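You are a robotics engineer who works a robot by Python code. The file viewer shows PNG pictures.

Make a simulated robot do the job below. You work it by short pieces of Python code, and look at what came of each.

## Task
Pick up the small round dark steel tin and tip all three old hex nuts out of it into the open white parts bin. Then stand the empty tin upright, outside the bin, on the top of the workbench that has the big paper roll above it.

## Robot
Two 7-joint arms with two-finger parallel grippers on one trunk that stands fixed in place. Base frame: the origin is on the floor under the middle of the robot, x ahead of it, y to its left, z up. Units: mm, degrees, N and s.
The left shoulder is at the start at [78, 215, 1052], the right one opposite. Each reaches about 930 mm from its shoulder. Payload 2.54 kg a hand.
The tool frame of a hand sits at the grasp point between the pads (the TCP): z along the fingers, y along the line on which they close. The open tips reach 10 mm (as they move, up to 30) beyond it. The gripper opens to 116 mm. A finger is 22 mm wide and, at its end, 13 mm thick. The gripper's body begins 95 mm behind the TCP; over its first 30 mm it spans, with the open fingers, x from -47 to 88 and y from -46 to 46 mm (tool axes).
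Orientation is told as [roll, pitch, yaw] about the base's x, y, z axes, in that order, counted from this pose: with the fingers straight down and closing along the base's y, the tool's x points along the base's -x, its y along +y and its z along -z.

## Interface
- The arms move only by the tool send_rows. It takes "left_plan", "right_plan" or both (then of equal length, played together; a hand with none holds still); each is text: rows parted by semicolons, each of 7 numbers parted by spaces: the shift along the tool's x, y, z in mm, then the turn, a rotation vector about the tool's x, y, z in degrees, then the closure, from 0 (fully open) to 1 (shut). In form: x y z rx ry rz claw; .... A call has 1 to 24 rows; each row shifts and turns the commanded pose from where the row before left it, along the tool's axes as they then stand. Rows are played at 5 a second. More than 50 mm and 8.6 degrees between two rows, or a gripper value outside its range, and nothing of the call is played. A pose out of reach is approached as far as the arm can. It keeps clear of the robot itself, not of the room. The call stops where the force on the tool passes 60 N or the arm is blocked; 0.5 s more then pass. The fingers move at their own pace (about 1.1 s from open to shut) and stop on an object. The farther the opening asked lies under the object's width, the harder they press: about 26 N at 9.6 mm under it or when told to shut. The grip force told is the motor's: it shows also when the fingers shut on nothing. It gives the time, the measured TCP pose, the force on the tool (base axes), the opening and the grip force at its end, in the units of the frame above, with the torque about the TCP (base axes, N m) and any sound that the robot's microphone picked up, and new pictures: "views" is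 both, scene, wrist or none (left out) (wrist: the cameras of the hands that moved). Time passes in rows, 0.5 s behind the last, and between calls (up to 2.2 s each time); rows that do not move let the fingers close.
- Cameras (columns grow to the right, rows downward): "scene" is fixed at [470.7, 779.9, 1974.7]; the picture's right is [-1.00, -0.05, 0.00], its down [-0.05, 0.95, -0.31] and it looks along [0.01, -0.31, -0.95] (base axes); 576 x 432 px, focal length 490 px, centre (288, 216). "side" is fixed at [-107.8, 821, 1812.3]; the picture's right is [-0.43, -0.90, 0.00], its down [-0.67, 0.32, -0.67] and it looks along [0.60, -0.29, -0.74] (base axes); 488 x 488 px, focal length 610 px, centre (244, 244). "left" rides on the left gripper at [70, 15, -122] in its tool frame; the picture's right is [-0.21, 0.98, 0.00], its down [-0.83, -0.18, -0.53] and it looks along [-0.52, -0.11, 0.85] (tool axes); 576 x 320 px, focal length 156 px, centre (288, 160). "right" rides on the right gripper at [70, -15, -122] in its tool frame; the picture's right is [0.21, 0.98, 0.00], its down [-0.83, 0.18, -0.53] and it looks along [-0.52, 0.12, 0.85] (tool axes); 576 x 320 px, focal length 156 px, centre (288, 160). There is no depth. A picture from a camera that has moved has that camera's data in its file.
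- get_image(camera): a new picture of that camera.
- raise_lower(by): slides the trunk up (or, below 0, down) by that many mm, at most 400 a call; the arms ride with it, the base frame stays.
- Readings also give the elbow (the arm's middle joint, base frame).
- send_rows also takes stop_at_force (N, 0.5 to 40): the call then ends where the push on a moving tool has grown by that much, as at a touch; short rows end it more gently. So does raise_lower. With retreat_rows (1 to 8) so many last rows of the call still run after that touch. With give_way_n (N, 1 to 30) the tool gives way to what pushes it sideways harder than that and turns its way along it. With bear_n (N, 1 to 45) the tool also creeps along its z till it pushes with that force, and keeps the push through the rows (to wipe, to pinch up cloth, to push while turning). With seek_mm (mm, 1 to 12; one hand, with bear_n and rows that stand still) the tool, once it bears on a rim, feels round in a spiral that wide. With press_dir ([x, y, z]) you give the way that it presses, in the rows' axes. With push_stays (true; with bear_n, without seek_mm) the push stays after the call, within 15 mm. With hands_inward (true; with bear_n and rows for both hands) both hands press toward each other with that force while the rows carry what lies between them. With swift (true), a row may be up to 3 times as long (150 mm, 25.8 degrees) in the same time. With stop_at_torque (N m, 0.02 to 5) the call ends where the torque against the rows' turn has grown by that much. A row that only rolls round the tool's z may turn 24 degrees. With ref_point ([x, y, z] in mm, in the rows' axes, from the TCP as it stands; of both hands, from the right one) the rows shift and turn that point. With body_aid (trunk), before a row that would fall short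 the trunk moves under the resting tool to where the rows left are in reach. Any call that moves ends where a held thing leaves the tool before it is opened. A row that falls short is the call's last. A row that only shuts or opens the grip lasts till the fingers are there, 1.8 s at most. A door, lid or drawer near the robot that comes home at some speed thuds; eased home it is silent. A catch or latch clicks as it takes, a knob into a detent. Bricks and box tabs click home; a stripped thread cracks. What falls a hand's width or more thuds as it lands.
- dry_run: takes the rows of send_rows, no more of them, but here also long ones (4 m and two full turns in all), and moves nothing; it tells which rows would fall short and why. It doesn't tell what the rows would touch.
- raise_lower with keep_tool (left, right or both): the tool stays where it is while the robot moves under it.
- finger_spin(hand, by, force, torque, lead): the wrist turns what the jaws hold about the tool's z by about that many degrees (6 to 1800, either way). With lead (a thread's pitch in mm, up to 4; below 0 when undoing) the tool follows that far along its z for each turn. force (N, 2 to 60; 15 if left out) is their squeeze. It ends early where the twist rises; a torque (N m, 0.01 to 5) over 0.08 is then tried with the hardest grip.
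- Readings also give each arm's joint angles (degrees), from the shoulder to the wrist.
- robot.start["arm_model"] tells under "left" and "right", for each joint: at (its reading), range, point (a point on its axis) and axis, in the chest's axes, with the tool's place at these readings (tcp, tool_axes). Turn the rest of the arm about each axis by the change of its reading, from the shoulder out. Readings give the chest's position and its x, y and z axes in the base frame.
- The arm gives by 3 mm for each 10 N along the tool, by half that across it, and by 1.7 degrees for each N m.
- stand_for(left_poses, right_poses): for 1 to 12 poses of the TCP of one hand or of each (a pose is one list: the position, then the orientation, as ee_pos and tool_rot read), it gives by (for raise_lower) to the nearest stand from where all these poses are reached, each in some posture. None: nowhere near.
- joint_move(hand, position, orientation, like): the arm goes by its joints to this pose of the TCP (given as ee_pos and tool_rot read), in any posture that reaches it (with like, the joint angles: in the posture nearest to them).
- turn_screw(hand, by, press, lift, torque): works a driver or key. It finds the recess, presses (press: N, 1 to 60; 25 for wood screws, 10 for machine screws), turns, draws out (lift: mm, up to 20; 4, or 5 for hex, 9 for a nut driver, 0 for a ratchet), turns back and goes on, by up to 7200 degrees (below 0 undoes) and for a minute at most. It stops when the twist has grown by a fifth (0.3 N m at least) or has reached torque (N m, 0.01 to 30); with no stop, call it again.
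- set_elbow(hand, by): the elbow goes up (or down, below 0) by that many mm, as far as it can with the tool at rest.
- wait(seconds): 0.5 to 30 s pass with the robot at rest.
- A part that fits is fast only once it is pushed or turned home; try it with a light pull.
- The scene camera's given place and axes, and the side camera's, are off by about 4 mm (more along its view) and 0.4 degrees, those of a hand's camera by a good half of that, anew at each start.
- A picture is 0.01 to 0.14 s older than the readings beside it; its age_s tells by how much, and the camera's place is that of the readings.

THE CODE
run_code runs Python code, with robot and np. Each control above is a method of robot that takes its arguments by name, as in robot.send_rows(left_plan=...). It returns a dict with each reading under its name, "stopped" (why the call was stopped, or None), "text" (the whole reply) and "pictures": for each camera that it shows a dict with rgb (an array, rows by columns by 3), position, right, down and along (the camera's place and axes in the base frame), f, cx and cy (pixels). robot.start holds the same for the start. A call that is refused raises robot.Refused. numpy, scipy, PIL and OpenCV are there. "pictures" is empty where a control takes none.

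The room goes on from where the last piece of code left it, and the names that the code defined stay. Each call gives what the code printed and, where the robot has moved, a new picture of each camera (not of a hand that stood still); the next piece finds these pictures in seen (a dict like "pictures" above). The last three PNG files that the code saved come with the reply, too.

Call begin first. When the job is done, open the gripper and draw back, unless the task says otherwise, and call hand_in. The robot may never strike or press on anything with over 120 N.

Request:
begin()

```text
The code runs in /workdir/runs/start0.
time_s: 0.0
left_ee_pos: [357.4, 389.2, 1250.9]
left_tool_rot: [0.0, 0.0, 0.0]
left_wrist_force: [-0.2, -1.0, -0.3]
left_ft_torque: [0.01, -0.02, 0.01]
left_opening: 116.0
left_grasp_force: 0.0
left_joint angles: [145.7, -22.1, 87.7, 82.9, 37.5, 115.2, 105.5]
left_elbow: [263.2, 101.3, 1327.4]
right_ee_pos: [332.6, 26.7, 1250.9]
right_tool_rot: [0.0, 0.0, 0.0]
right_wrist_force: [0.2, 0.8, 0.2]
right_ft_torque: [0.02, 0.02, 0.01]
right_opening: 115.9
right_grasp_force: 0.0
right_joint angles: [153.7, 13.0, -95.8, 79.1, -29.2, 108.5, -106.5]
right_elbow: [234.8, -277.3, 1360.0]
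trunk travel left (down, up): [-289.0, 0.0]
chest position: [47.4, 0.7, 1052.5]
chest axes: [[1.0, 0.0, 0.0], [0.0, 1.0, 0.0], [0.0, 0.0, 1.0]]
at 0 s; pictures: scene, right, left, side
```

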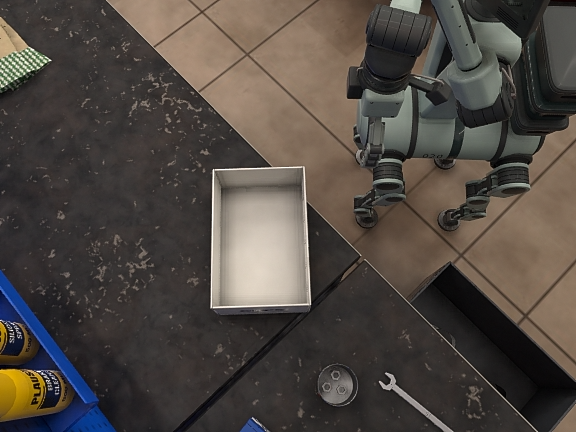

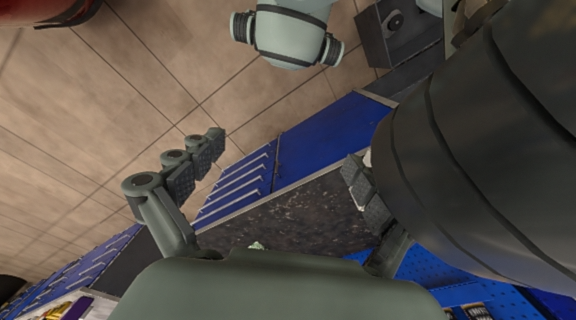

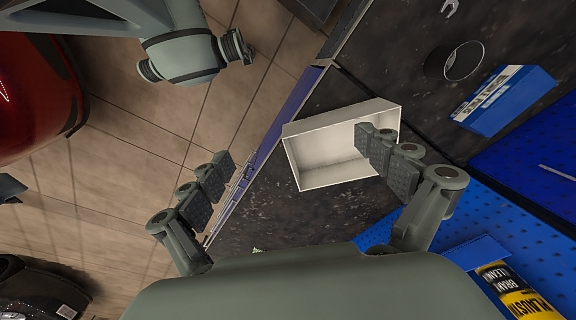

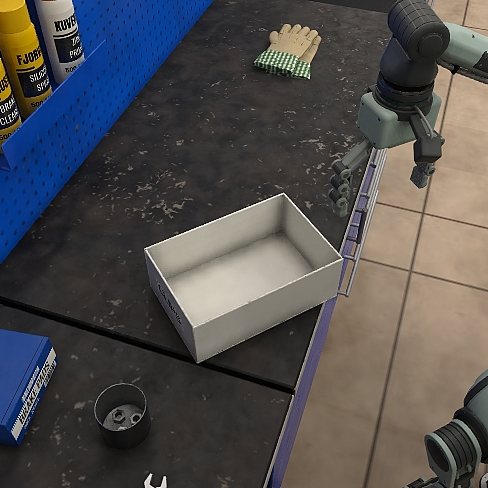

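```python
from PIL import Image
import numpy as np
S=robot.start
print(S.keys())
for k,p in S['pictures'].items():
    print(k,{a:(np.round(b,3).tolist() if a!='rgb' else b.shape) for a,b in p.items()})
print(S['arm_model'])
def up(p,name,s=2,box=None):
    im=Image.fromarray(p['rgb'])
    if box: im=im.crop(box)
    im=im.resize((int(im.width*s),int(im.height*s)),Image.LANCZOS); im.save(name)
up(S['pictures']['scene'],'a.png',2.5)
up(S['pictures']['side'],'b.png',2.5)
up(S['pictures']['left'],'c.png',2.5)
```

```text
dict_keys(['stopped', 'text', 'time_s', 'left_ee_pos', 'left_tool_rot', 'left_wrist_force', 'left_ft_torque', 'left_opening', 'left_grasp_force', 'left_joint angles', 'left_elbow', 'right_ee_pos', 'right_tool_rot', 'right_wrist_force', 'right_ft_torque', 'right_opening', 'right_grasp_force', 'right_joint angles', 'right_elbow', 'trunk travel left (down, up)', 'chest position', 'chest axes', 'pictures', 'arm_model'])
scene {'position': [470.7, 779.9, 1974.7], 'right': [-0.999, -0.048, 0.0], 'down': [-0.046, 0.951, -0.307], 'along': [0.015, -0.307, -0.952], 'f': 489.7, 'cx': 288.0, 'cy': 216.0, 'age_s': 0.05, 'rgb': (432, 576, 3)}
right {'position': [261.9, 12.3, 1372.7], 'right': [-0.215, 0.977, 0.001], 'down': [0.826, 0.181, 0.534], 'along': [0.521, 0.115, -0.846], 'f': 156.5, 'cx': 288.0, 'cy': 160.0, 'age_s': 0.053, 'rgb': (320, 576, 3)}
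left {'position': [286.9, 403.2, 1371.5], 'right': [0.215, 0.977, 0.002], 'down': [0.826, -0.183, 0.534], 'along': [0.522, -0.113, -0.846], 'f': 156.5, 'cx': 288.0, 'cy': 160.0, 'age_s': 0.045, 'rgb': (320, 576, 3)}
side {'position': [-107.8, 821.0, 1812.3], 'right': [-0.435, -0.9, 0.0], 'down': [-0.669, 0.323, -0.67], 'along': [0.603, -0.291, -0.743], 'f': 609.5, 'cx': 244.0, 'cy': 244.0, 'age_s': 0.094, 'rgb': (488, 488, 3)}
{'left': {'at': [145.71, -22.12, 87.72, 82.89, 37.47, 115.16, 105.52], 'range': [[-66.0, 170.0], [-23.0, 147.0], [-147.0, 147.0], [2.0, 144.0], [-164.0, 164.0], [-115.0, 115.0], [-172.0, 172.0]], 'point': [[30.0, 150.6, 0.0], [30.0, 215.0, 0.0], [84.8, 175.5, 80.4], [216.2, 101.7, 274.6], [252.5, 186.8, 335.2], [308.5, 388.4, 433.6], [308.6, 388.4, 378.6]], 'axis': [[0.0, -1.0, 0.0], [-0.8262, 0.0, 0.5634], [-0.5219, 0.3766, -0.7654], [-0.834, -0.0369, 0.5505], [-0.2423, -0.8719, -0.4256], [-0.9635, 0.2678, 0.0], [-0.0001, -0.0004, 1.0]], 'slides': [False, False, False, False, False, False, False], 'tcp': [308.6, 388.5, 198.6], 'tool_axes': [[-1.0, 0.0002, -0.0001], [0.0002, 1.0, 0.0004], [0.0001, 0.0004, -1.0]]}, 'right': {'at': [153.65, 13.03, -95.82, 79.1, -29.15, 108.54, -106.48], 'range': [[-66.0, 170.0], [-23.0, 147.0], [-147.0, 147.0], [2.0, 144.0], [-164.0, 164.0], [-115.0, 115.0], [-172.0, 172.0]], 'point': [[30.0, -150.6, 0.0], [30.0, -215.0, 0.0], [75.4, -238.7, 91.7], [185.2, -274.5, 308.7], [222.2, -183.7, 359.9], [284.3, 26.5, 433.4], [284.3, 26.5, 378.4]], 'axis': [[0.0, -1.0, 0.0], [0.8961, 0.0, -0.4438], [0.4324, -0.2254, 0.873], [-0.8813, 0.0988, 0.462], [0.2687, 0.9091, 0.3182], [-0.959, 0.2834, 0.0003], [-0.0002, 0.0003, -1.0]], 'slides': [False, False, False, False, False, False, False], 'tcp': [284.3, 26.6, 198.4], 'tool_axes':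 [[-1.0, -0.0003, 0.0002], [-0.0003, 1.0, 0.0003], [-0.0002, 0.0003, -1.0]]}}
at 0 s; pictures: a.png, b.png, c.png
```

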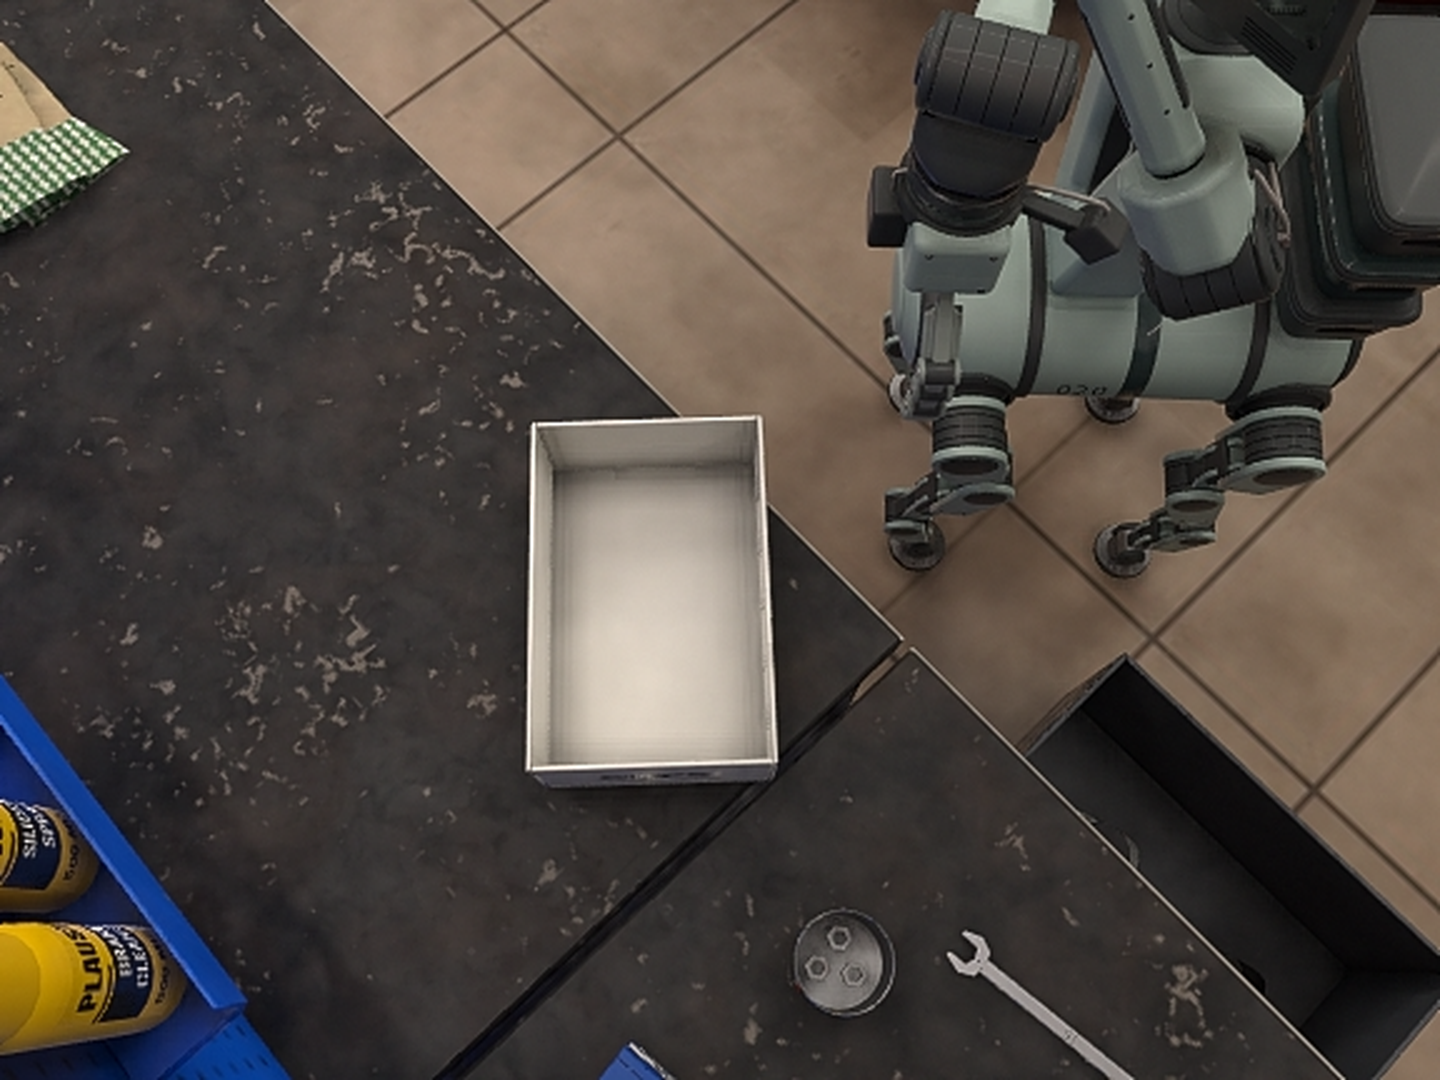

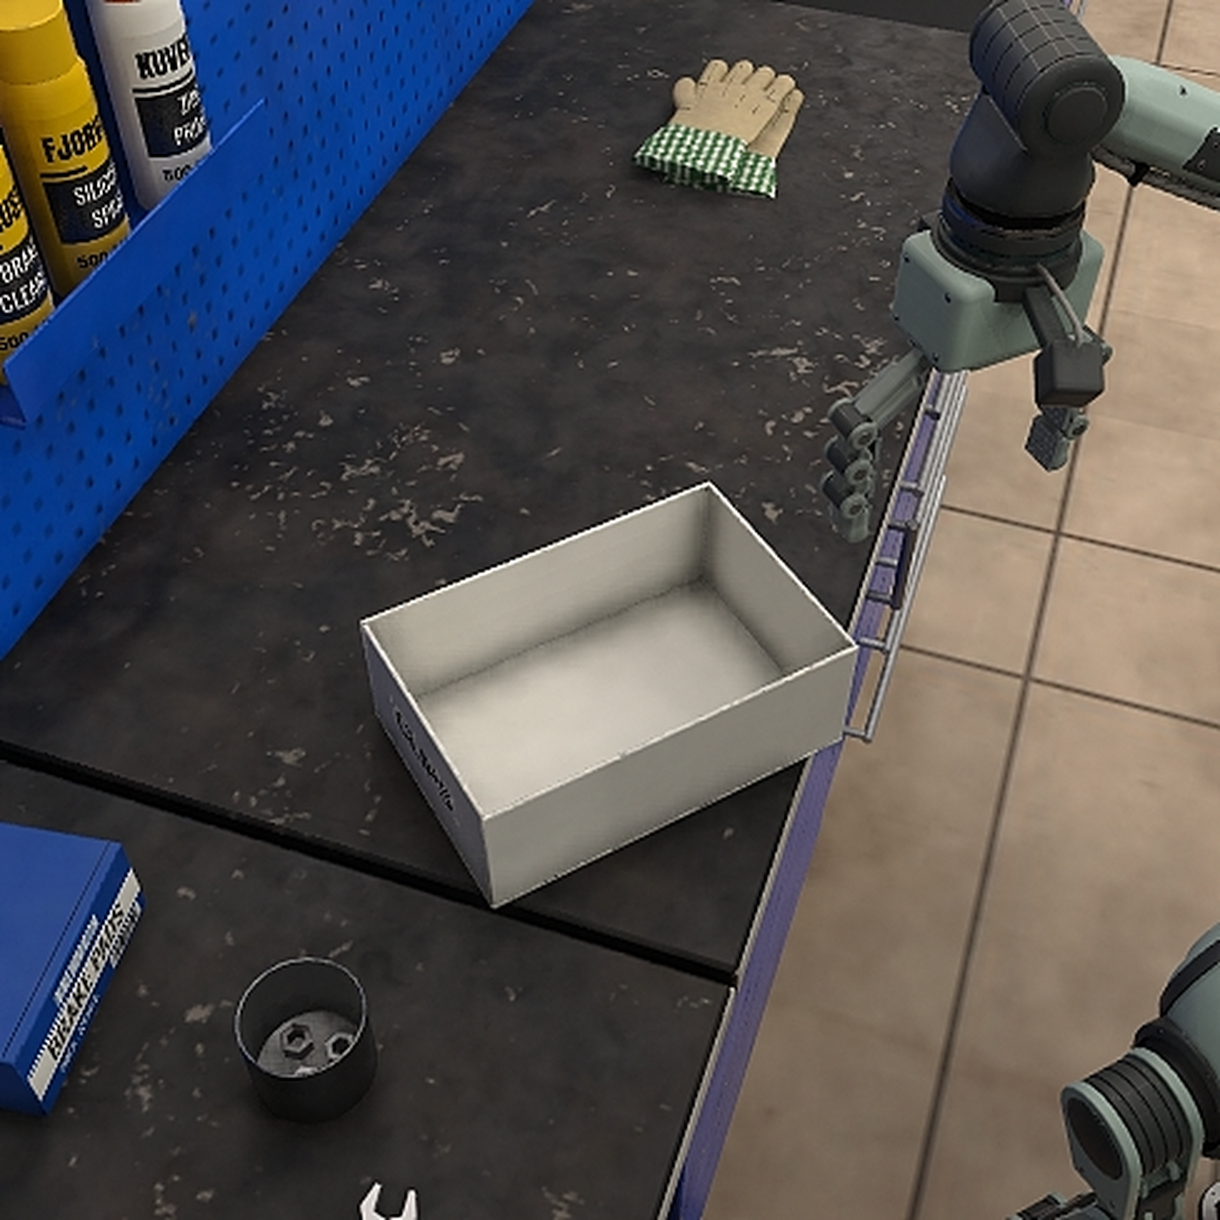

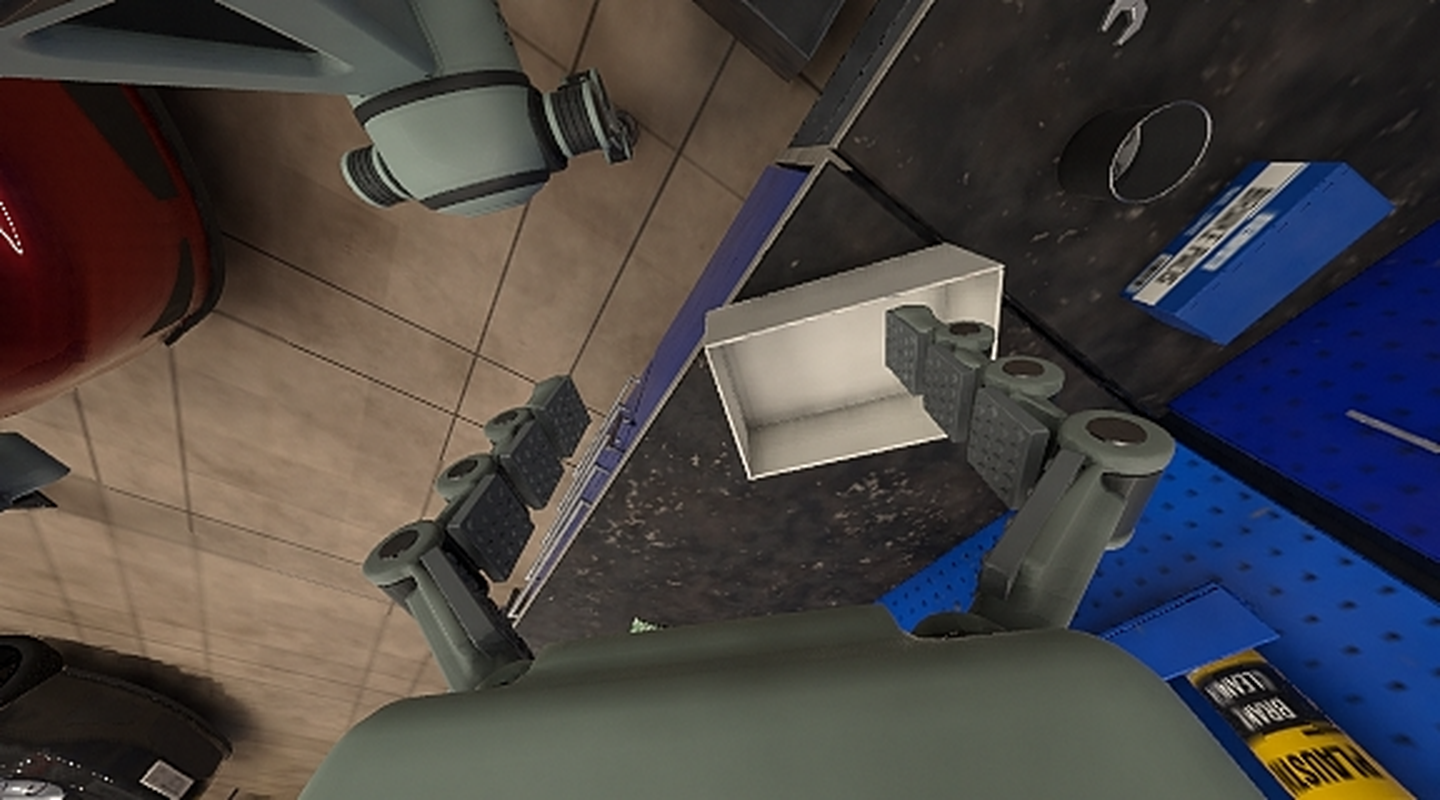

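```python
from scipy.spatial.transform import Rotation as Rot
def ray(p,u,v):
    d=np.array(p['along'])+np.array(p['right'])*(u-p['cx'])/p['f']+np.array(p['down'])*(v-p['cy'])/p['f']
    return np.array(p['position'],float),d/np.linalg.norm(d)
def tri(*obs):
    A=np.zeros((3,3));b=np.zeros(3);rs=[]
    for p,u,v in obs:
        o,d=ray(p,u,v);M=np.eye(3)-np.outer(d,d);A+=M;b+=M@o;rs.append((o,M))
    x=np.linalg.solve(A,b)
    return np.round(x,1),[round(float(np.linalg.norm(M@(x-o))),1) for o,M in rs]
def onz(p,u,v,z):
    o,d=ray(p,u,v);return np.round(o+d*(z-o[2])/d[2],1)
def proj(p,X):
    d=np.array(X,float)-np.array(p['position']);z=d@np.array(p['along'])
    return np.array([p['cx']+p['f']*(d@np.array(p['right']))/z,p['cy']+p['f']*(d@np.array(p['down']))/z])
P0=S['pictures'];sc,sd,lf=P0['scene'],P0['side'],P0['left']
k=2.5
def T(a,b,c=None):
    o=[(sc,a[0]/k,a[1]/k),(sd,b[0]/k,b[1]/k)]
    if c:o.append((lf,c[0]/k,c[1]/k))
    return tri(*o)
print('bin',T((533,423),(709,484),(752,477)))
print('bin',T((760,417),(857,647),(706,347)))
print('bin',T((776,764),(484,817),(1003,266)))
print('bin',T((528,769),(362,624)))
print('bench corner A',T((902,639),(738,975),(831,160)))
print('bench corner B',T((912,649),(735,988),(833,150)))
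print('tin rim',T((845,965),(302,1018),(1161,151)))
print('nut',T((839,937),(342,1047)),T((816,967),(297,1040)))
up(sc,'a.png',10,(305,355,375,415))
up(sd,'b.png',10,(85,375,165,455))
```

```text
bin (array([654.1, 364.9, 983.7]), [4.0, 2.6, 2.0])
bin (array([456.3, 349.9, 984.6]), [3.8, 2.7, 1.3])
bin (array([433.4, 648.7, 988.2]), [1.5, 1.6, 1.0])
bin (array([630.8, 662.5, 983.6]), [1.8, 1.8])
bench corner A (array([316.5, 517.9, 875.4]), [4.6, 3.7, 3.4])
bench corner B (array([308.3, 523.7, 871.7]), [3.1, 2.5, 2.4])
tin rim (array([371.6, 798.7, 948.1]), [1.3, 1.2, 0.8])
nut (array([371. , 779.2, 894. ]), [2.5, 2.5]) (array([389.5, 803.8, 891.6]), [2.4, 2.4])
at 0 s; pictures: a.png, b.png
```

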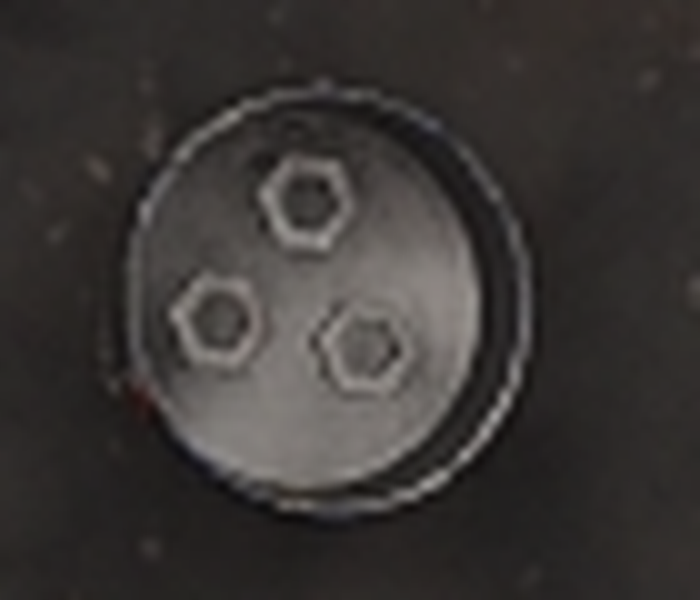

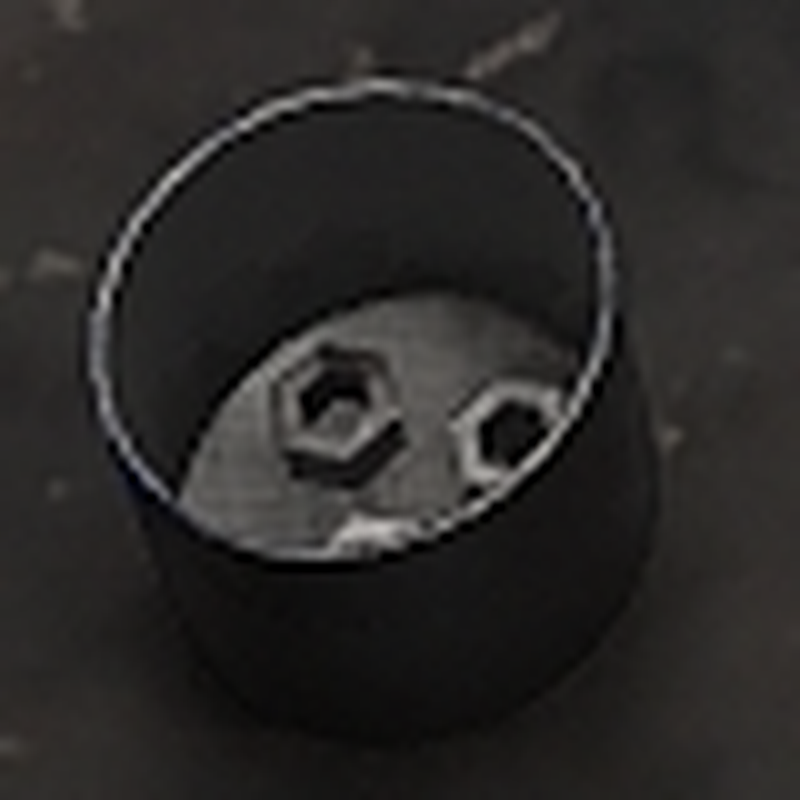

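```python
R0=np.diag([-1.,1,-1])
def rpy2R(r): return Rot.from_euler('xyz',r,degrees=True).as_matrix()@R0
def R2rpy(R): return Rot.from_matrix(R@R0.T).as_euler('xyz',degrees=True)
def axes(z,xhint):
    z=np.array(z,float);z/=np.linalg.norm(z);x=np.array(xhint,float);x=x-z*(x@z);x/=np.linalg.norm(x)
    return np.column_stack([x,np.cross(z,x),z])
last=S
def cur(h='left'): return np.array(last[h+'_ee_pos'],float),rpy2R(last[h+'_tool_rot'])
def interp(p0,Ra,p1,Rb,mm=30,deg=6,n=None):
    rv=Rot.from_matrix(Ra.T@Rb).as_rotvec()
    if n is None: n=max(1,int(np.ceil(max(np.linalg.norm(p1-p0)/mm,np.degrees(np.linalg.norm(rv))/deg))))
    return [(p0+(p1-p0)*i/n,Ra@Rot.from_rotvec(rv*i/n).as_matrix()) for i in range(1,n+1)]
def rows(p,R,poses,claw):
    out=[]
    for q,Q in poses:
        d=R.T@(q-p);rv=Rot.from_matrix(R.T@Q).as_rotvec(degrees=True)
        out.append(' '.join('%.3f'%v for v in [*d,*rv,claw]));p,R=q,Q
    return out
def show(r,h='left'):
    print({k:r.get(k) for k in ['time_s','stopped',h+'_ee_pos',h+'_tool_rot',h+'_wrist_force',h+'_ft_torque',h+'_opening',h+'_grasp_force',h+'_joint angles',h+'_elbow','chest position']})
    for l in r['text'].split('\n'):
        if any(w in l.lower() for w in ['sound','heard','short','micro']): print('  >>',l)
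AM=S['arm_model']
def fk(q,h='left',chest=None):
    m=AM[h];Tt=np.eye(4);pts=[]
    for i in range(7):
        a=np.array(m['axis'][i]);a=a/np.linalg.norm(a);pt=np.array(m['point'][i])
        pts.append(Tt[:3,:3]@pt+Tt[:3,3])
        Rr=Rot.from_rotvec(a*np.radians(q[i]-m['at'][i])).as_matrix()
        M=np.eye(4);M[:3,:3]=Rr;M[:3,3]=pt-Rr@pt;Tt=Tt@M
    c=np.array(last['chest position'] if chest is None else chest)
    return Tt[:3,:3]@np.array(m['tcp'])+Tt[:3,3]+c,Tt[:3,:3]@np.array(m['tool_axes']).T,np.array(pts)+c
print(fk(S['left_joint angles']))
print('edge',onz(sc,266/k,0,878),onz(sc,902/k,639/k,878),onz(sc,912/k,649/k,878),onz(sc,1340/k,1079/k,878))
print('seam',onz(sc,445/k,1079/k,878))
print('wall',onz(sd,0,660/k,878),onz(sd,530/k,0,878))
p,R=cur()
Rl=axes([.7,.7,-.25],[0,0,-1]);pl=np.array([440,500,1300.])
rw=rows(p,R,interp(p,R,pl,Rl),0);print(len(rw))
print(robot.dry_run(left_plan=';'.join(rw))['text'])
```

```text
(array([ 355.96444801,  389.16023729, 1251.02846206]), array([[-9.99999947e-01,  2.12105701e-04,  3.33112500e-04],
       [ 2.11848717e-04,  9.99999866e-01, -6.51059570e-04],
       [-3.33330470e-04, -6.51008947e-04, -9.99999818e-01]]), array([[  77.4       ,  151.3       , 1052.5       ],
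       [  77.4       ,  215.7       , 1052.5       ],
       [ 132.22179838,  176.23396635, 1132.9018197 ],
       [ 263.66438889,  102.5155451 , 1327.1039818 ],
       [ 299.9189492 ,  187.65111012, 1387.68122526],
       [ 355.80965883,  389.30720422, 1486.02840769],
       [ 355.92248742,  389.24942781, 1431.02846285]]))
edge [1015.1 -171.7  878. ] [316.3 513.8 878. ] [307.1 522.7 878. ] [-45.1 868.3 878. ]
seam [691.7 903.6 878. ]
wall [814.6 918.7 878. ] [1650.5   86.7  878. ]
15
left hand would fall short: row 3, 4, 5, 6, 7, 8, 9, 10, 11, 12, 13, 14, 15 (row 3: the arm would meet the other arm; short by 9.0 mm and 5.0 degrees; another posture of the arm reaches the last pose; with body_aid the robot looks for a place from which the rows are in reach)
at 0 s; pictures: scene, side
```

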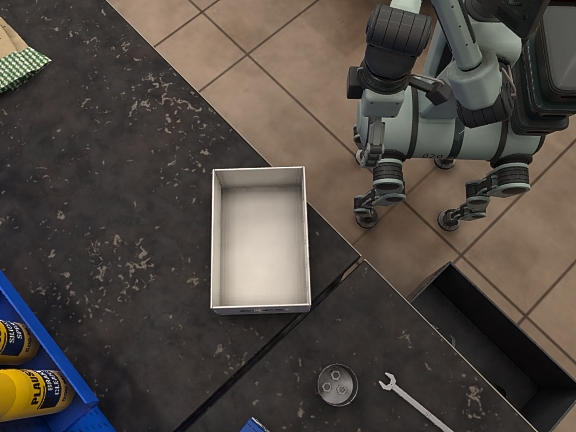

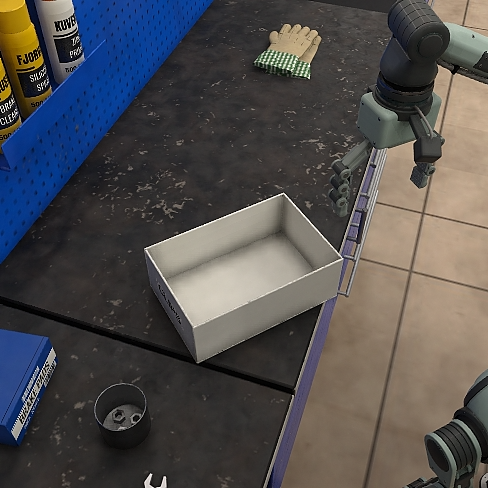

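```python
print('car',onz(lf,222/k,280/k,0),onz(lf,222/k,280/k,300),onz(lf,150/k,100/k,300))
p,R=cur('right')
for pl,Rl in [(np.array([420,-200,1250.]),R),(np.array([600,-150,1300.]),axes([.85,.5,-.3],[0,0,-1])),(np.array([600,-100,1300.]),axes([.7,.7,-.3],[0,0,-1]))]:
    rw=rows(p,R,interp(p,R,pl,Rl),0);print(len(rw))
    d=robot.dry_run(right_plan=';'.join(rw));print(d['text'],d.keys())
```

```text
car [  280.1 -1359.4     0. ] [ 281.6 -973.9  300. ] [ -74.7 -785.9  300. ]
9
every row is in reach dict_keys(['stopped', 'text', 'every row is in reach', 'pictures'])
14
every row is in reach dict_keys(['stopped', 'text', 'every row is in reach', 'pictures'])
15
every row is in reach dict_keys(['stopped', 'text', 'every row is in reach', 'pictures'])
at 0 s; pictures: scene, side
```

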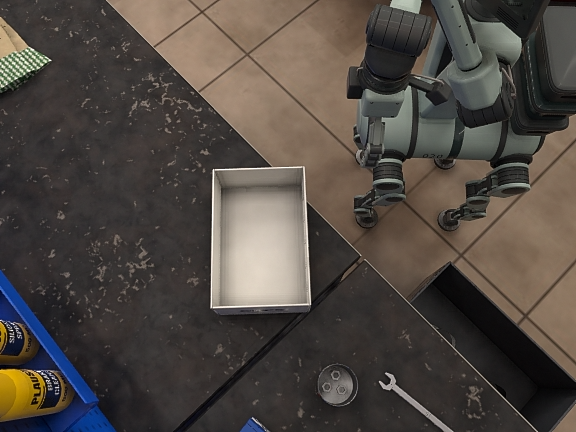

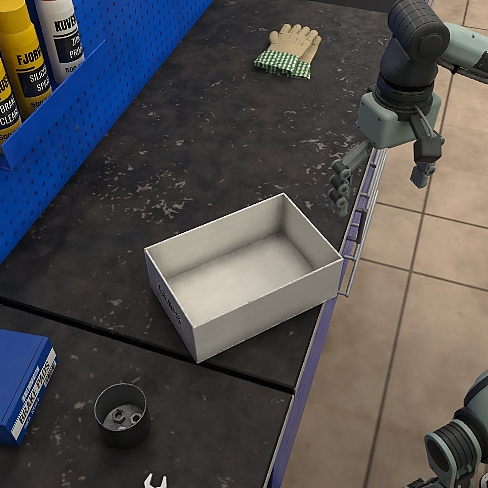

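```python
def play(h,poses,claw,check=True,**kw):
    global last
    for i in range(0,len(poses),24):
        p,R=cur(h) if i==0 else poses[i-1]
        pl=';'.join(rows(p,R,poses[i:i+24],claw))
        if check:
            d=robot.dry_run(**{h+'_plan':pl})
            if not d.get('every row is in reach'): 
                if 'every row is in reach' not in d['text']:
                    print('NOT PLAYED',d['text']);return None
        last=robot.send_rows(**{h+'_plan':pl},**kw);show(last,h)
        if last['stopped']: break
    return last
def go(h,p1,R1=None,claw=0,mm=30,deg=6,**kw):
    p,R=cur(h)
    return play(h,interp(p,R,np.array(p1,float),R if R1 is None else R1,mm,deg),claw,**kw)
go('right',[600,-100,1300],axes([.7,.7,-.3],[0,0,-1]))
im=robot.get_image(camera='right');print(im.keys())
pr=im['pictures']['right']
Image.fromarray(pr['rgb']).rotate(180).resize((1440,800),Image.LANCZOS).save('a.png')
```

```text
{'time_s': 3.5, 'stopped': None, 'right_ee_pos': [599.8, -98.4, 1299.1], 'right_tool_rot': [-0.6, -73.0, 45.6], 'right_wrist_force': [-0.2, 0.4, 0.6], 'right_ft_torque': [0.0, 0.0, -0.02], 'right_opening': 115.9, 'right_grasp_force': 0.0, 'right_joint angles': [128.8, 53.2, -87.1, 98.1, -70.6, 46.5, -169.8], 'right_elbow': [253.2, -482.3, 1192.3], 'chest position': [47.3, 0.8, 1052.4]}
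dict_keys(['stopped', 'text', 'taken', 'pictures'])
at 4 s; pictures: scene, right, side, a.png
```

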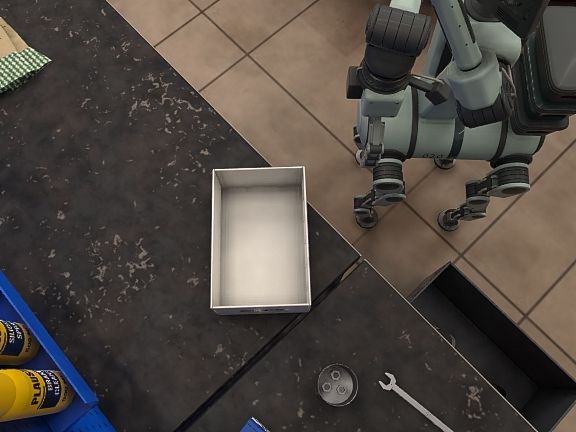

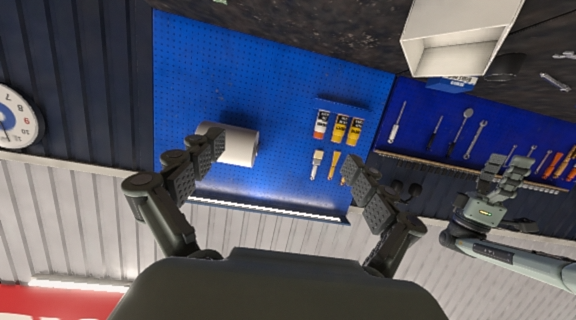

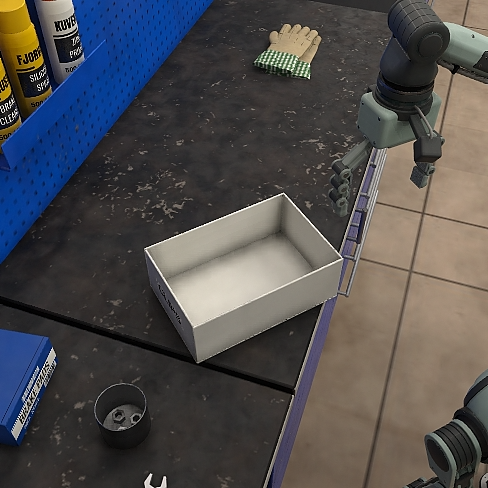

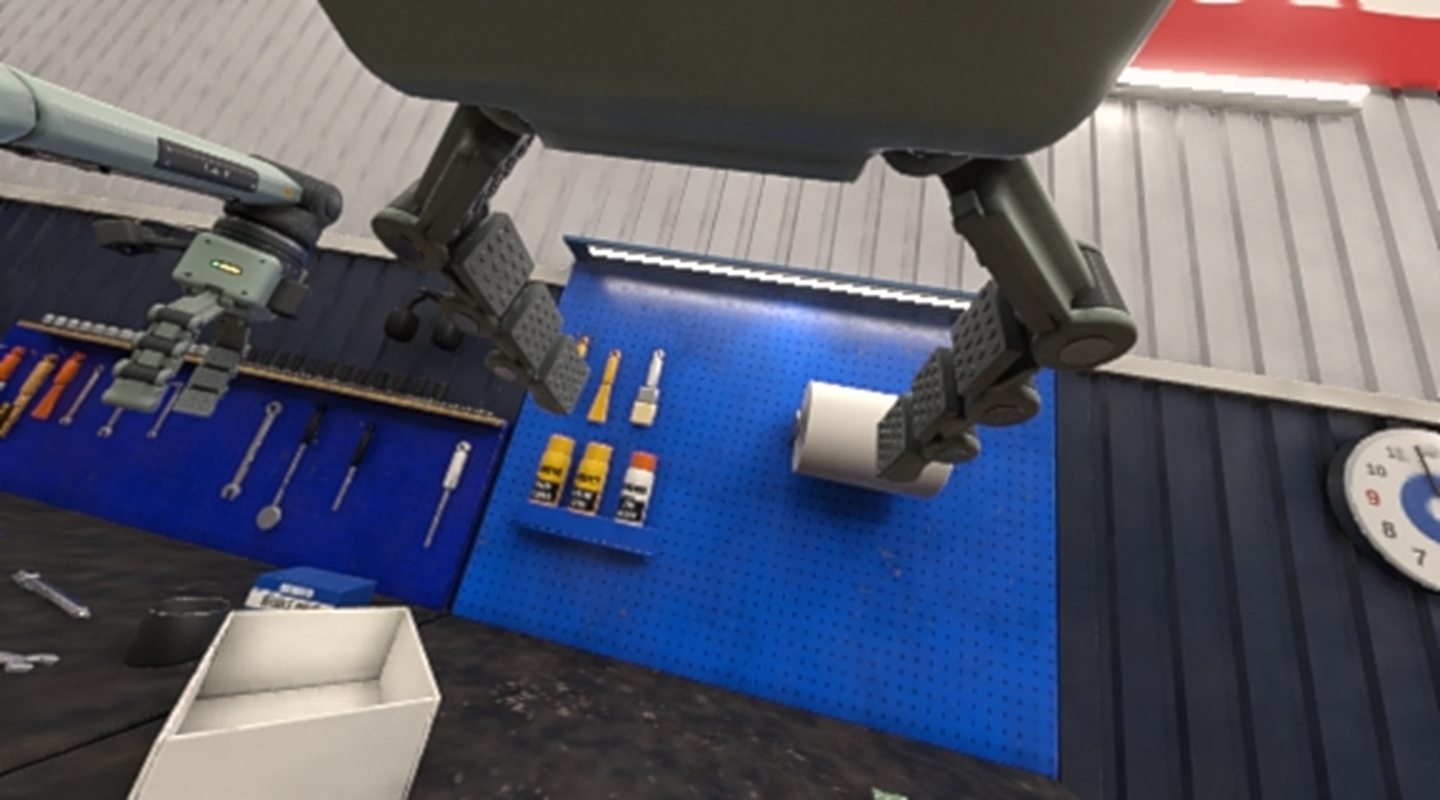

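```python
from scipy.optimize import least_squares
from scipy import ndimage as ndi
def fitrim(obs,x0):
    def res(x):
        r=[]
        for p,pts in obs:
            for u,v in pts:
                o,d=ray(p,u,v);q=o+d*(x[2]-o[2])/d[2];r.append(np.hypot(q[0]-x[0],q[1]-x[1])-x[3])
        return r
    s=least_squares(res,x0);return np.round(s.x,1),np.round(np.std(s.fun),2)
a=[(305+u/10,355+v/10) for u,v in [(325,90),(180,150),(130,290),(165,425),(330,512),(480,440),(530,310),(480,165)]]
b=[(85+u/10,375+v/10) for u,v in [(385,88),(200,155),(97,340),(160,505),(300,557),(500,490),(610,270),(545,135)]]
print(fitrim([(sc,a),(sd,b)],[372,799,948,40]))
print('box',[tri((sd,u/k,v/k),(lf,u2/k,v2/k)) for u,v,u2,v2 in [(122,843,1120,296)]])
K=np.array([0,0,1.])
def G(az,th):
    f=np.array([np.cos(np.radians(az)),np.sin(np.radians(az)),0]);t=np.radians(th)
    z=f*np.cos(t)-K*np.sin(t);x=f*np.sin(t)+K*np.cos(t)
    return np.column_stack([x,np.cross(z,x),z])
def dry(h,W,claw=0):
    p,R=cur(h);return robot.dry_run(**{h+'_plan':';'.join(rows(p,R,[(np.array(q,float),Q) for q,Q in W],claw))})['text']
C=np.array([372,799,915.])
for th in (30,35,40):
  for azp in (90,75,60):
    Rg=G(55,th)
    W=[([330,560,1200],G(120,80)),([290,660,1100],G(55,55)),(C-Rg[:,2]*110,Rg),(C,Rg),(C+[0,0,170],Rg),([543,500,1085],G(azp,th)),([543,490,1050],G(azp,th+40)),([543,480,1030],G(azp,th+80)),([543,470,1020],G(azp,th+125)),([543,480,1080],G(azp,th+65)),([543,500,1085],G(azp,th)),([790,280,1085],G(45,th)),([790,280,915],G(45,th))]
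    print(th,azp,dry('left',W))
```

```text
(array([371.6, 797.8, 950.3,  39.5]), np.float64(1.65))
box [(array([559.5, 866.9, 898.4]), [20.0, 20.0])]
30 90 left hand would fall short: row 7, 8, 9, 10, 11, 12, 13 (row 7: joint 3, 5 at its end (1 is at the shoulder); short by 19.0 mm and 20.0 degrees; another posture of the arm reaches the last pose; with body_aid the robot looks for a place from which the rows are in reach)
30 75 left hand would fall short: row 7, 8, 9, 10, 11, 12, 13 (row 7: joint 3, 5 at its end (1 is at the shoulder); short by 21.0 mm and 23.0 degrees; another posture of the arm reaches the last pose; with body_aid the robot looks for a place from which the rows are in reach)
30 60 left hand would fall short: row 7, 8, 9, 10, 11, 12, 13 (row 7: joint 3, 5 at its end (1 is at the shoulder); short by 24.0 mm and 26.0 degrees; another posture of the arm reaches the last pose; with body_aid the robot looks for a place from which the rows are in reach)
35 90 left hand would fall short: row 9, 10, 12, 13 (row 9: joint 3, 6 at its end (1 is at the shoulder); short by 4.0 mm and 17.0 degrees; another posture of the arm reaches the last pose; with body_aid the robot looks for a place from which the rows are in reach)
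35 75 left hand would fall short: row 9, 10, 12, 13 (row 9: joint 3, 6 at its end (1 is at the shoulder); short by 7.0 mm and 31.0 degrees; another posture of the arm reaches the last pose; with body_aid the robot looks for a place from which the rows are in reach)
35 60 left hand would fall short: row 9, 10, 12, 13 (row 9: joint 3, 6 at its end (1 is at the shoulder); short by 11.0 mm and 39.0 degrees; another posture of the arm reaches the last pose; with body_aid the robot looks for a place from which the rows are in reach)
40 90 left hand would fall short: row 9, 10, 12, 13 (row 9: joint 3, 6 at its end (1 is at the shoulder); short by 6.0 mm and 23.0 degrees; another posture of the arm reaches the last pose; with body_aid the robot looks for a place from which the rows are in reach)
40 75 left hand would fall short: row 9, 10, 12, 13 (row 9: joint 3, 6 at its end (1 is at the shoulder); short by 11.0 mm and 38.0 degrees; another posture of the arm reaches the last pose; with body_aid the robot looks for a place from which the rows are in reach)
40 60 left hand would fall short: row 9, 10, 12, 13 (row 9: joint 3, 6 at its end (1 is at the shoulder); short by 13.0 mm and 45.0 degrees; another posture of the arm reaches the last pose; with body_aid the robot looks for a place from which the rows are in reach)
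at 4 s; pictures: scene, side
```

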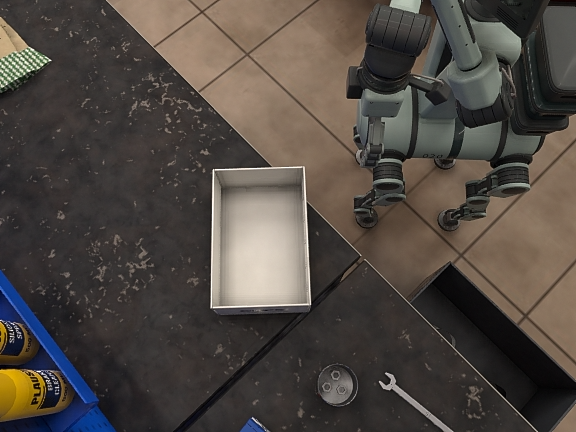

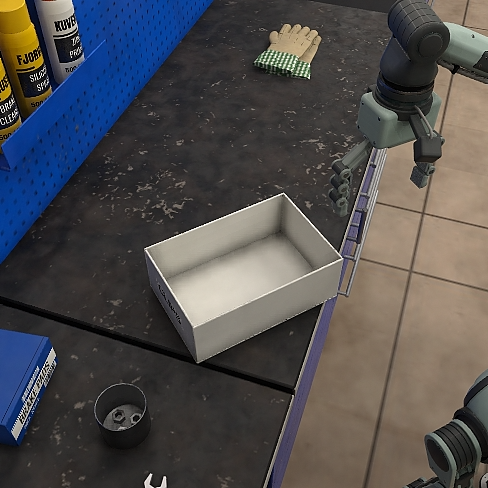

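```python
LO=np.array(AM['left']['range'])[:,0];HI=np.array(AM['left']['range'])[:,1]
def ik(p,R,q0,h='left',w=0.02,wm=0.0):
    q0=np.array(q0,float)
    def res(q):
        pp,RR,_=fk(q,h)
        m=np.maximum(0,25-np.minimum(q-LO,HI-q))
        return np.r_[pp-p,Rot.from_matrix(R.T@RR).as_rotvec(degrees=True)*5,w*(q-q0),wm*m]
    s=least_squares(res,np.clip(q0,LO+.1,HI-.1),bounds=(LO,HI),max_nfev=40)
    return s.x,np.linalg.norm(s.fun[:6])
rng=np.random.default_rng(0)
def sols(p,R,n=25):
    out=[]
    for i in range(n):
        q,e=ik(np.array(p,float),R,rng.uniform(LO,HI),w=0.002,wm=0.05)
        if e<1: out.append(q)
    return out
for nm,p,R in [('grasp',C,G(55,35)),('pour0',[543,500,1085],G(90,35)),('pour1',[543,470,1020],G(90,160))]:
    print(nm)
    for q in sorted(sols(p,R),key=lambda q:q[2]): print(np.round(q).astype(int),np.round(fk(q)[2][3]).astype(int),round(np.minimum(q-LO,HI-q).min()))
```

```text
grasp
[  97  117  -94  102 -134   54   54] [ -62  537 1033] 30
[  42  122  -68  102 -133   33   81] [ -29  523 1183] 25
[ 16 129 -60 102  36 -21 -71] [  30  498 1255] 18
[ -20   52   61  102   31  -76 -156] [ 16 502 860] 16
[ -27   54   62  102 -146   73   28] [ -1 509 877] 18
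[ -33   56   64  102 -144   71   31] [-14 515 894] 20
[ -36   56   65  102   36  -70 -147] [-20 518 903] 25
[ -41   58   67  102   38  -68 -145] [-29 522 918] 25
[ -42   58   67  102 -142   68   36] [-30 522 920] 22
[ -42   58   67  102 -142   68   36] [-30 522 920] 22
[ 50  23  71 102 -14 -86 142] [323 369 855] 29
[ 56  21  73 102 -18 -85 136] [344 360 877] 30
[ 74  17  82 102 -29 -78 120] [393 339 962] 37
[ 74  17  82 102 151  77 -60] [393 339 962] 13
[ 82  17  86 102 146  73 -68] [ 404  335 1009] 18
[100  17  96 102 138  62 -83] [ 402  336 1109] 26
[114  19 103 102 -46 -52  85] [ 375  349 1182] 42
[ 123   21  107  102  132   46 -103] [ 349  360 1221] 32
[ 138   26  113  102  132   35 -118] [ 288  387 1274] 32
pour0
[ 140   48 -134   93 -109  113  112] [ 243  468 1231] 2
[ 140   48 -134   93 -109  113  112] [ 243  468 1230] 2
[ 140   49 -134   93   71 -113  -68] [ 243  469 1230] 2
[ 140   49 -134   93 -109  113  112] [ 243  469 1230] 2
[68 -8 23 93 95 99 21] [406 175 938] 15
[68 -8 23 93 95 99 21] [406 175 938] 15
[68 -8 23 93 95 99 21] [406 174 938] 15
[68 -8 23 93 95 99 21] [406 174 938] 15
[68 -8 23 93 95 99 21] [406 173 938] 15
[68 -8 24 93 95 99 21] [406 172 939] 15
[-32 139  31  93 -99 104 114] [ 233  439 1274] 8
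[-32 139  31  93 -99 104 114] [ 233  439 1273] 8
[ -32  139   31   93   80 -104  -66] [ 234  440 1272] 8
[ -32  139   31   93 -100  104  114] [ 234  440 1272] 8
[ -32  138   31   93 -100  104  114] [ 234  440 1272] 9
[147 -16 147  93 150 -49 -90] [ 274  130 1329] 0
[147 -16 147  93 150 -49 -90] [ 274  130 1329] 0
pour1
[ 111   61 -126   37   -3  115   77] [ 250  516 1107] 0
[ 111   61 -126   37   -4  115   77] [ 250  516 1107] 0
[ 111   61 -126   37   -4  115   77] [ 250  516 1107] 0
[ 111   61 -126   37   -4  115   77] [ 250  516 1107] 0
[-64 121  40  37   5 115  74] [ 254  510 1122] 0
at 4 s; pictures: none, as the robot has not moved
```

```python
import time
def tilt(Rg,psi,beta):
    ax=np.array([-np.sin(np.radians(psi)),np.cos(np.radians(psi)),0])
    return Rot.from_rotvec(ax*np.radians(beta)).as_matrix()@Rg
t0=time.time()
for th in (25,35):
  for azp,psi in [(120,120),(135,135),(105,120),(90,120),(90,135),(70,110),(60,105),(45,95),(-30,-60),(-20,-70),(0,-50),(-45,-45)]:
    Rg=G(55,th);Rp=G(azp,th)
    W=[([330,560,1200],G(120,80)),([290,660,1100],G(55,55)),(C-Rg[:,2]*110,Rg),(C,Rg),(C+[0,0,170],Rg),([543,500,1085],Rp),([543,500,1060],tilt(Rp,psi,40)),([543,500,1040],tilt(Rp,psi,80)),([543,500,1025],tilt(Rp,psi,125)),([543,500,1080],tilt(Rp,psi,65)),([543,500,1085],Rp),([790,280,1085],G(35,th)),([790,280,915],G(35,th))]
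    print(th,azp,psi,dry('left',W)[:150])
print(time.time()-t0)
```

```text
25 120 120 left hand would fall short: row 7, 8, 9, 10, 11, 12, 13 (row 7: joint 3, 5 at its end (1 is at the shoulder); short by 9.0 mm and 14.0 degrees; anothe
25 135 135 left hand would fall short: row 7, 8, 9, 10, 11, 12, 13 (row 7: joint 3, 5 at its end (1 is at the shoulder); short by 11.0 mm and 16.0 degrees; anoth
25 105 120 left hand would fall short: row 7, 8, 9, 10, 11, 12, 13 (row 7: joint 3, 5 at its end (1 is at the shoulder); short by 8.0 mm and 12.0 degrees; anothe
25 90 120 left hand would fall short: row 7, 8, 9, 10, 11, 12, 13 (row 7: joint 3, 5 at its end (1 is at the shoulder); short by 7.0 mm and 11.0 degrees; anothe
25 90 135 left hand would fall short: row 8, 9, 10, 11, 12, 13 (row 8: joint 3, 5 at its end (1 is at the shoulder); short by 21.0 mm and 42.0 degrees; another 
25 70 110 left hand would fall short: row 7, 8, 9, 10, 11, 12, 13 (row 7: joint 3, 5 at its end (1 is at the shoulder); short by 8.0 mm and 14.0 degrees; anothe
25 60 105 left hand would fall short: row 6, 7, 8, 9, 10, 11, 12, 13 (row 6: joint 2, 5 at its end (1 is at the shoulder); short by 45.0 mm and 1.0 degrees; ano
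25 45 95 left hand would fall short: row 6, 7, 11, 12, 13 (row 6: the arm would meet the robot's body; short by 5.0 mm and 0.0 degrees; another posture of the 
25 -30 -60 left hand would fall short: row 12, 13 (row 12: joint 2, 3 at its end (1 is at the shoulder); short by 90.0 mm and 18.0 degrees; another posture of th
25 -20 -70 left hand would fall short: row 9, 12, 13 (row 9: joint 2, 3 at its end (1 is at the shoulder); short by 2.0 mm and 5.0 degrees; another posture of th
25 0 -50 left hand would fall short: row 9, 10, 12, 13 (row 9: joint 2, 3 at its end (1 is at the shoulder); short by 4.0 mm and 12.0 degrees; another posture 
25 -45 -45 left hand would fall short: row 12, 13 (row 12: joint 2, 3 at its end (1 is at the shoulder); short by 77.0 mm and 19.0 degrees; another posture of th
35 120 120 every row is in reach
35 135 135 every row is in reach
35 105 120 every row is in reach
35 90 120 left hand would fall short: row 12, 13 (row 12: joint 2, 3 at its end (1 is at the shoulder); short by 234.0 mm and 39.0 degrees; another posture of t
35 90 135 left hand would fall short: row 12, 13 (row 12: joint 2, 3 at its end (1 is at the shoulder); short by 233.0 mm and 38.0 degrees; another posture of t
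35 70 110 left hand would fall short: row 12, 13 (row 12: joint 2, 3 at its end (1 is at the shoulder); short by 236.0 mm and 25.0 degrees; another posture of t
35 60 105 left hand would fall short: row 12, 13 (row 12: the arm would meet the robot's body; short by 325.0 mm and 24.0 degrees; another posture of the arm re
35 45 95 left hand would fall short: row 12, 13 (row 12: the arm would meet the robot's body; short by 311.0 mm and 10.0 degrees; another posture of the arm re
35 -30 -60 left hand would fall short: row 12, 13 (row 12: joint 2, 3 at its end (1 is at the shoulder); short by 62.0 mm and 12.0 degrees; another posture of th
35 -20 -70 left hand would fall short: row 9, 10, 12, 13 (row 9: joint 2 at its end (1 is at the shoulder); short by 12.0 mm and 36.0 degrees; another posture of
35 0 -50 left hand would fall short: row 9, 10, 12, 13 (row 9: joint 2, 3 at its end (1 is at the shoulder); short by 4.0 mm and 12.0 degrees; another posture 
35 -45 -45 left hand would fall short: row 12, 13 (row 12: joint 2, 3 at its end (1 is at the shoulder); short by 53.0 mm and 13.0 degrees; another posture of th
16.56706190109253
at 4 s; pictures: scene, side
```

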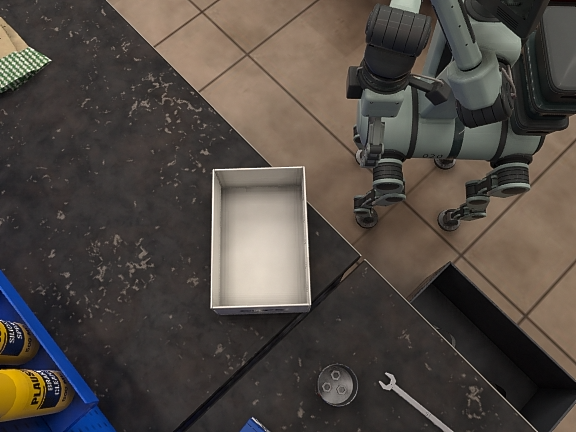

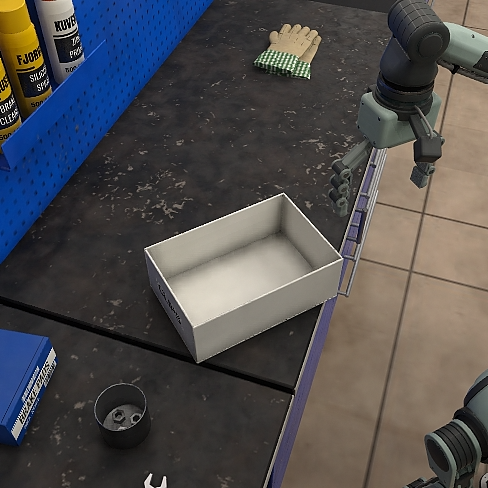

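```python
def path(h,W,mm=30,deg=6):
    p,R=cur(h);out=[]
    for q,Q in W:
        q=np.array(q,float);out+=interp(p,R,q,Q,mm,deg);p,R=q,Q
    return out
play('left',path('left',[([330,560,1200],G(120,80)),([290,660,1100],G(55,55))]),0)
```

```text
{'time_s': 8.6, 'stopped': None, 'left_ee_pos': [290.1, 657.8, 1099.6], 'left_tool_rot': [0.0, 35.1, -125.2], 'left_wrist_force': [0.4, 0.4, 0.3], 'left_ft_torque': [0.02, 0.02, 0.04], 'left_opening': 116.0, 'left_grasp_force': 0.1, 'left_joint angles': [158.9, -2.5, 96.3, 109.4, 50.4, 45.9, -50.8], 'left_elbow': [203.1, 220.8, 1379.0], 'chest position': [47.3, 0.6, 1052.9]}
at 9 s; pictures: scene, left, side
```

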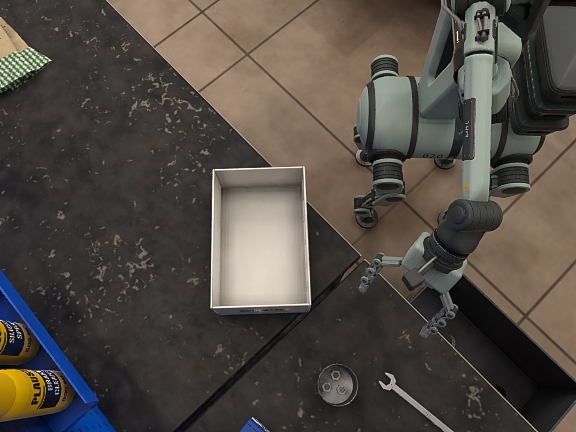

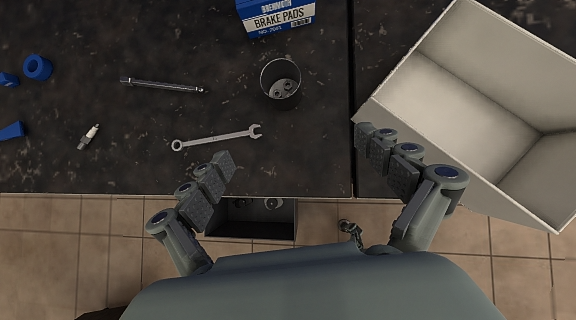

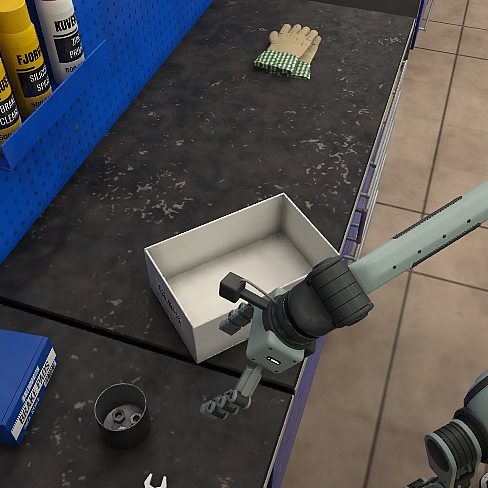

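```python
V1=seen
print(proj(V1['side'],V1['left']['position']),V1['left']['position'])
Rg=G(55,35)
go('left',C-Rg[:,2]*115,Rg,mm=20,deg=4)
V2={c:robot.get_image(camera=c)['pictures'][c] for c in ['left','scene','side']}
import cv2
def overlay(p,pts,name,s=4,box=None,gain=1.0):
    x0,y0,x1,y1=box or (0,0,p['rgb'].shape[1],p['rgb'].shape[0])
    im=(255*(p['rgb'][y0:y1,x0:x1]/255.)**(1/gain)).astype(np.uint8)
    im=cv2.resize(im,None,fx=s,fy=s,interpolation=cv2.INTER_CUBIC).copy()
    for X in pts:
        u,v=proj(p,X);cv2.circle(im,(int((u-x0)*s),int((v-y0)*s)),2,(255,0,0),-1)
    Image.fromarray(im).save(name)
def circ(c,r,n=16): return [np.array(c)+r*np.array([np.cos(a),np.sin(a),0]) for a in np.arange(n)*2*np.pi/n]
pts=circ([371.6,797.8,950.3],39.5)+circ([371.6,797.8,878],39.5)
overlay(V1['left'],pts,'a.png',10,(240,40,330,125),1.6)
overlay(V2['left'],pts,'b.png',6,(210,40,380,200),1.6)
```

```text
[234.54349192 292.23834791] [ 293.4  639.7 1238.8]
{'time_s': 10.4, 'stopped': None, 'left_ee_pos': [318.2, 723.4, 983.9], 'left_tool_rot': [0.1, 55.0, -125.0], 'left_wrist_force': [-0.1, -0.1, 0.3], 'left_ft_torque': [0.01, -0.02, -0.04], 'left_opening': 116.0, 'left_grasp_force': 0.0, 'left_joint angles': [144.5, 12.0, 102.2, 119.9, 123.7, 41.8, -113.5], 'left_elbow': [278.1, 306.7, 1328.4], 'chest position': [47.2, -0.6, 1053.8]}
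at 10 s; pictures: scene, left, side, a.png, b.png
```

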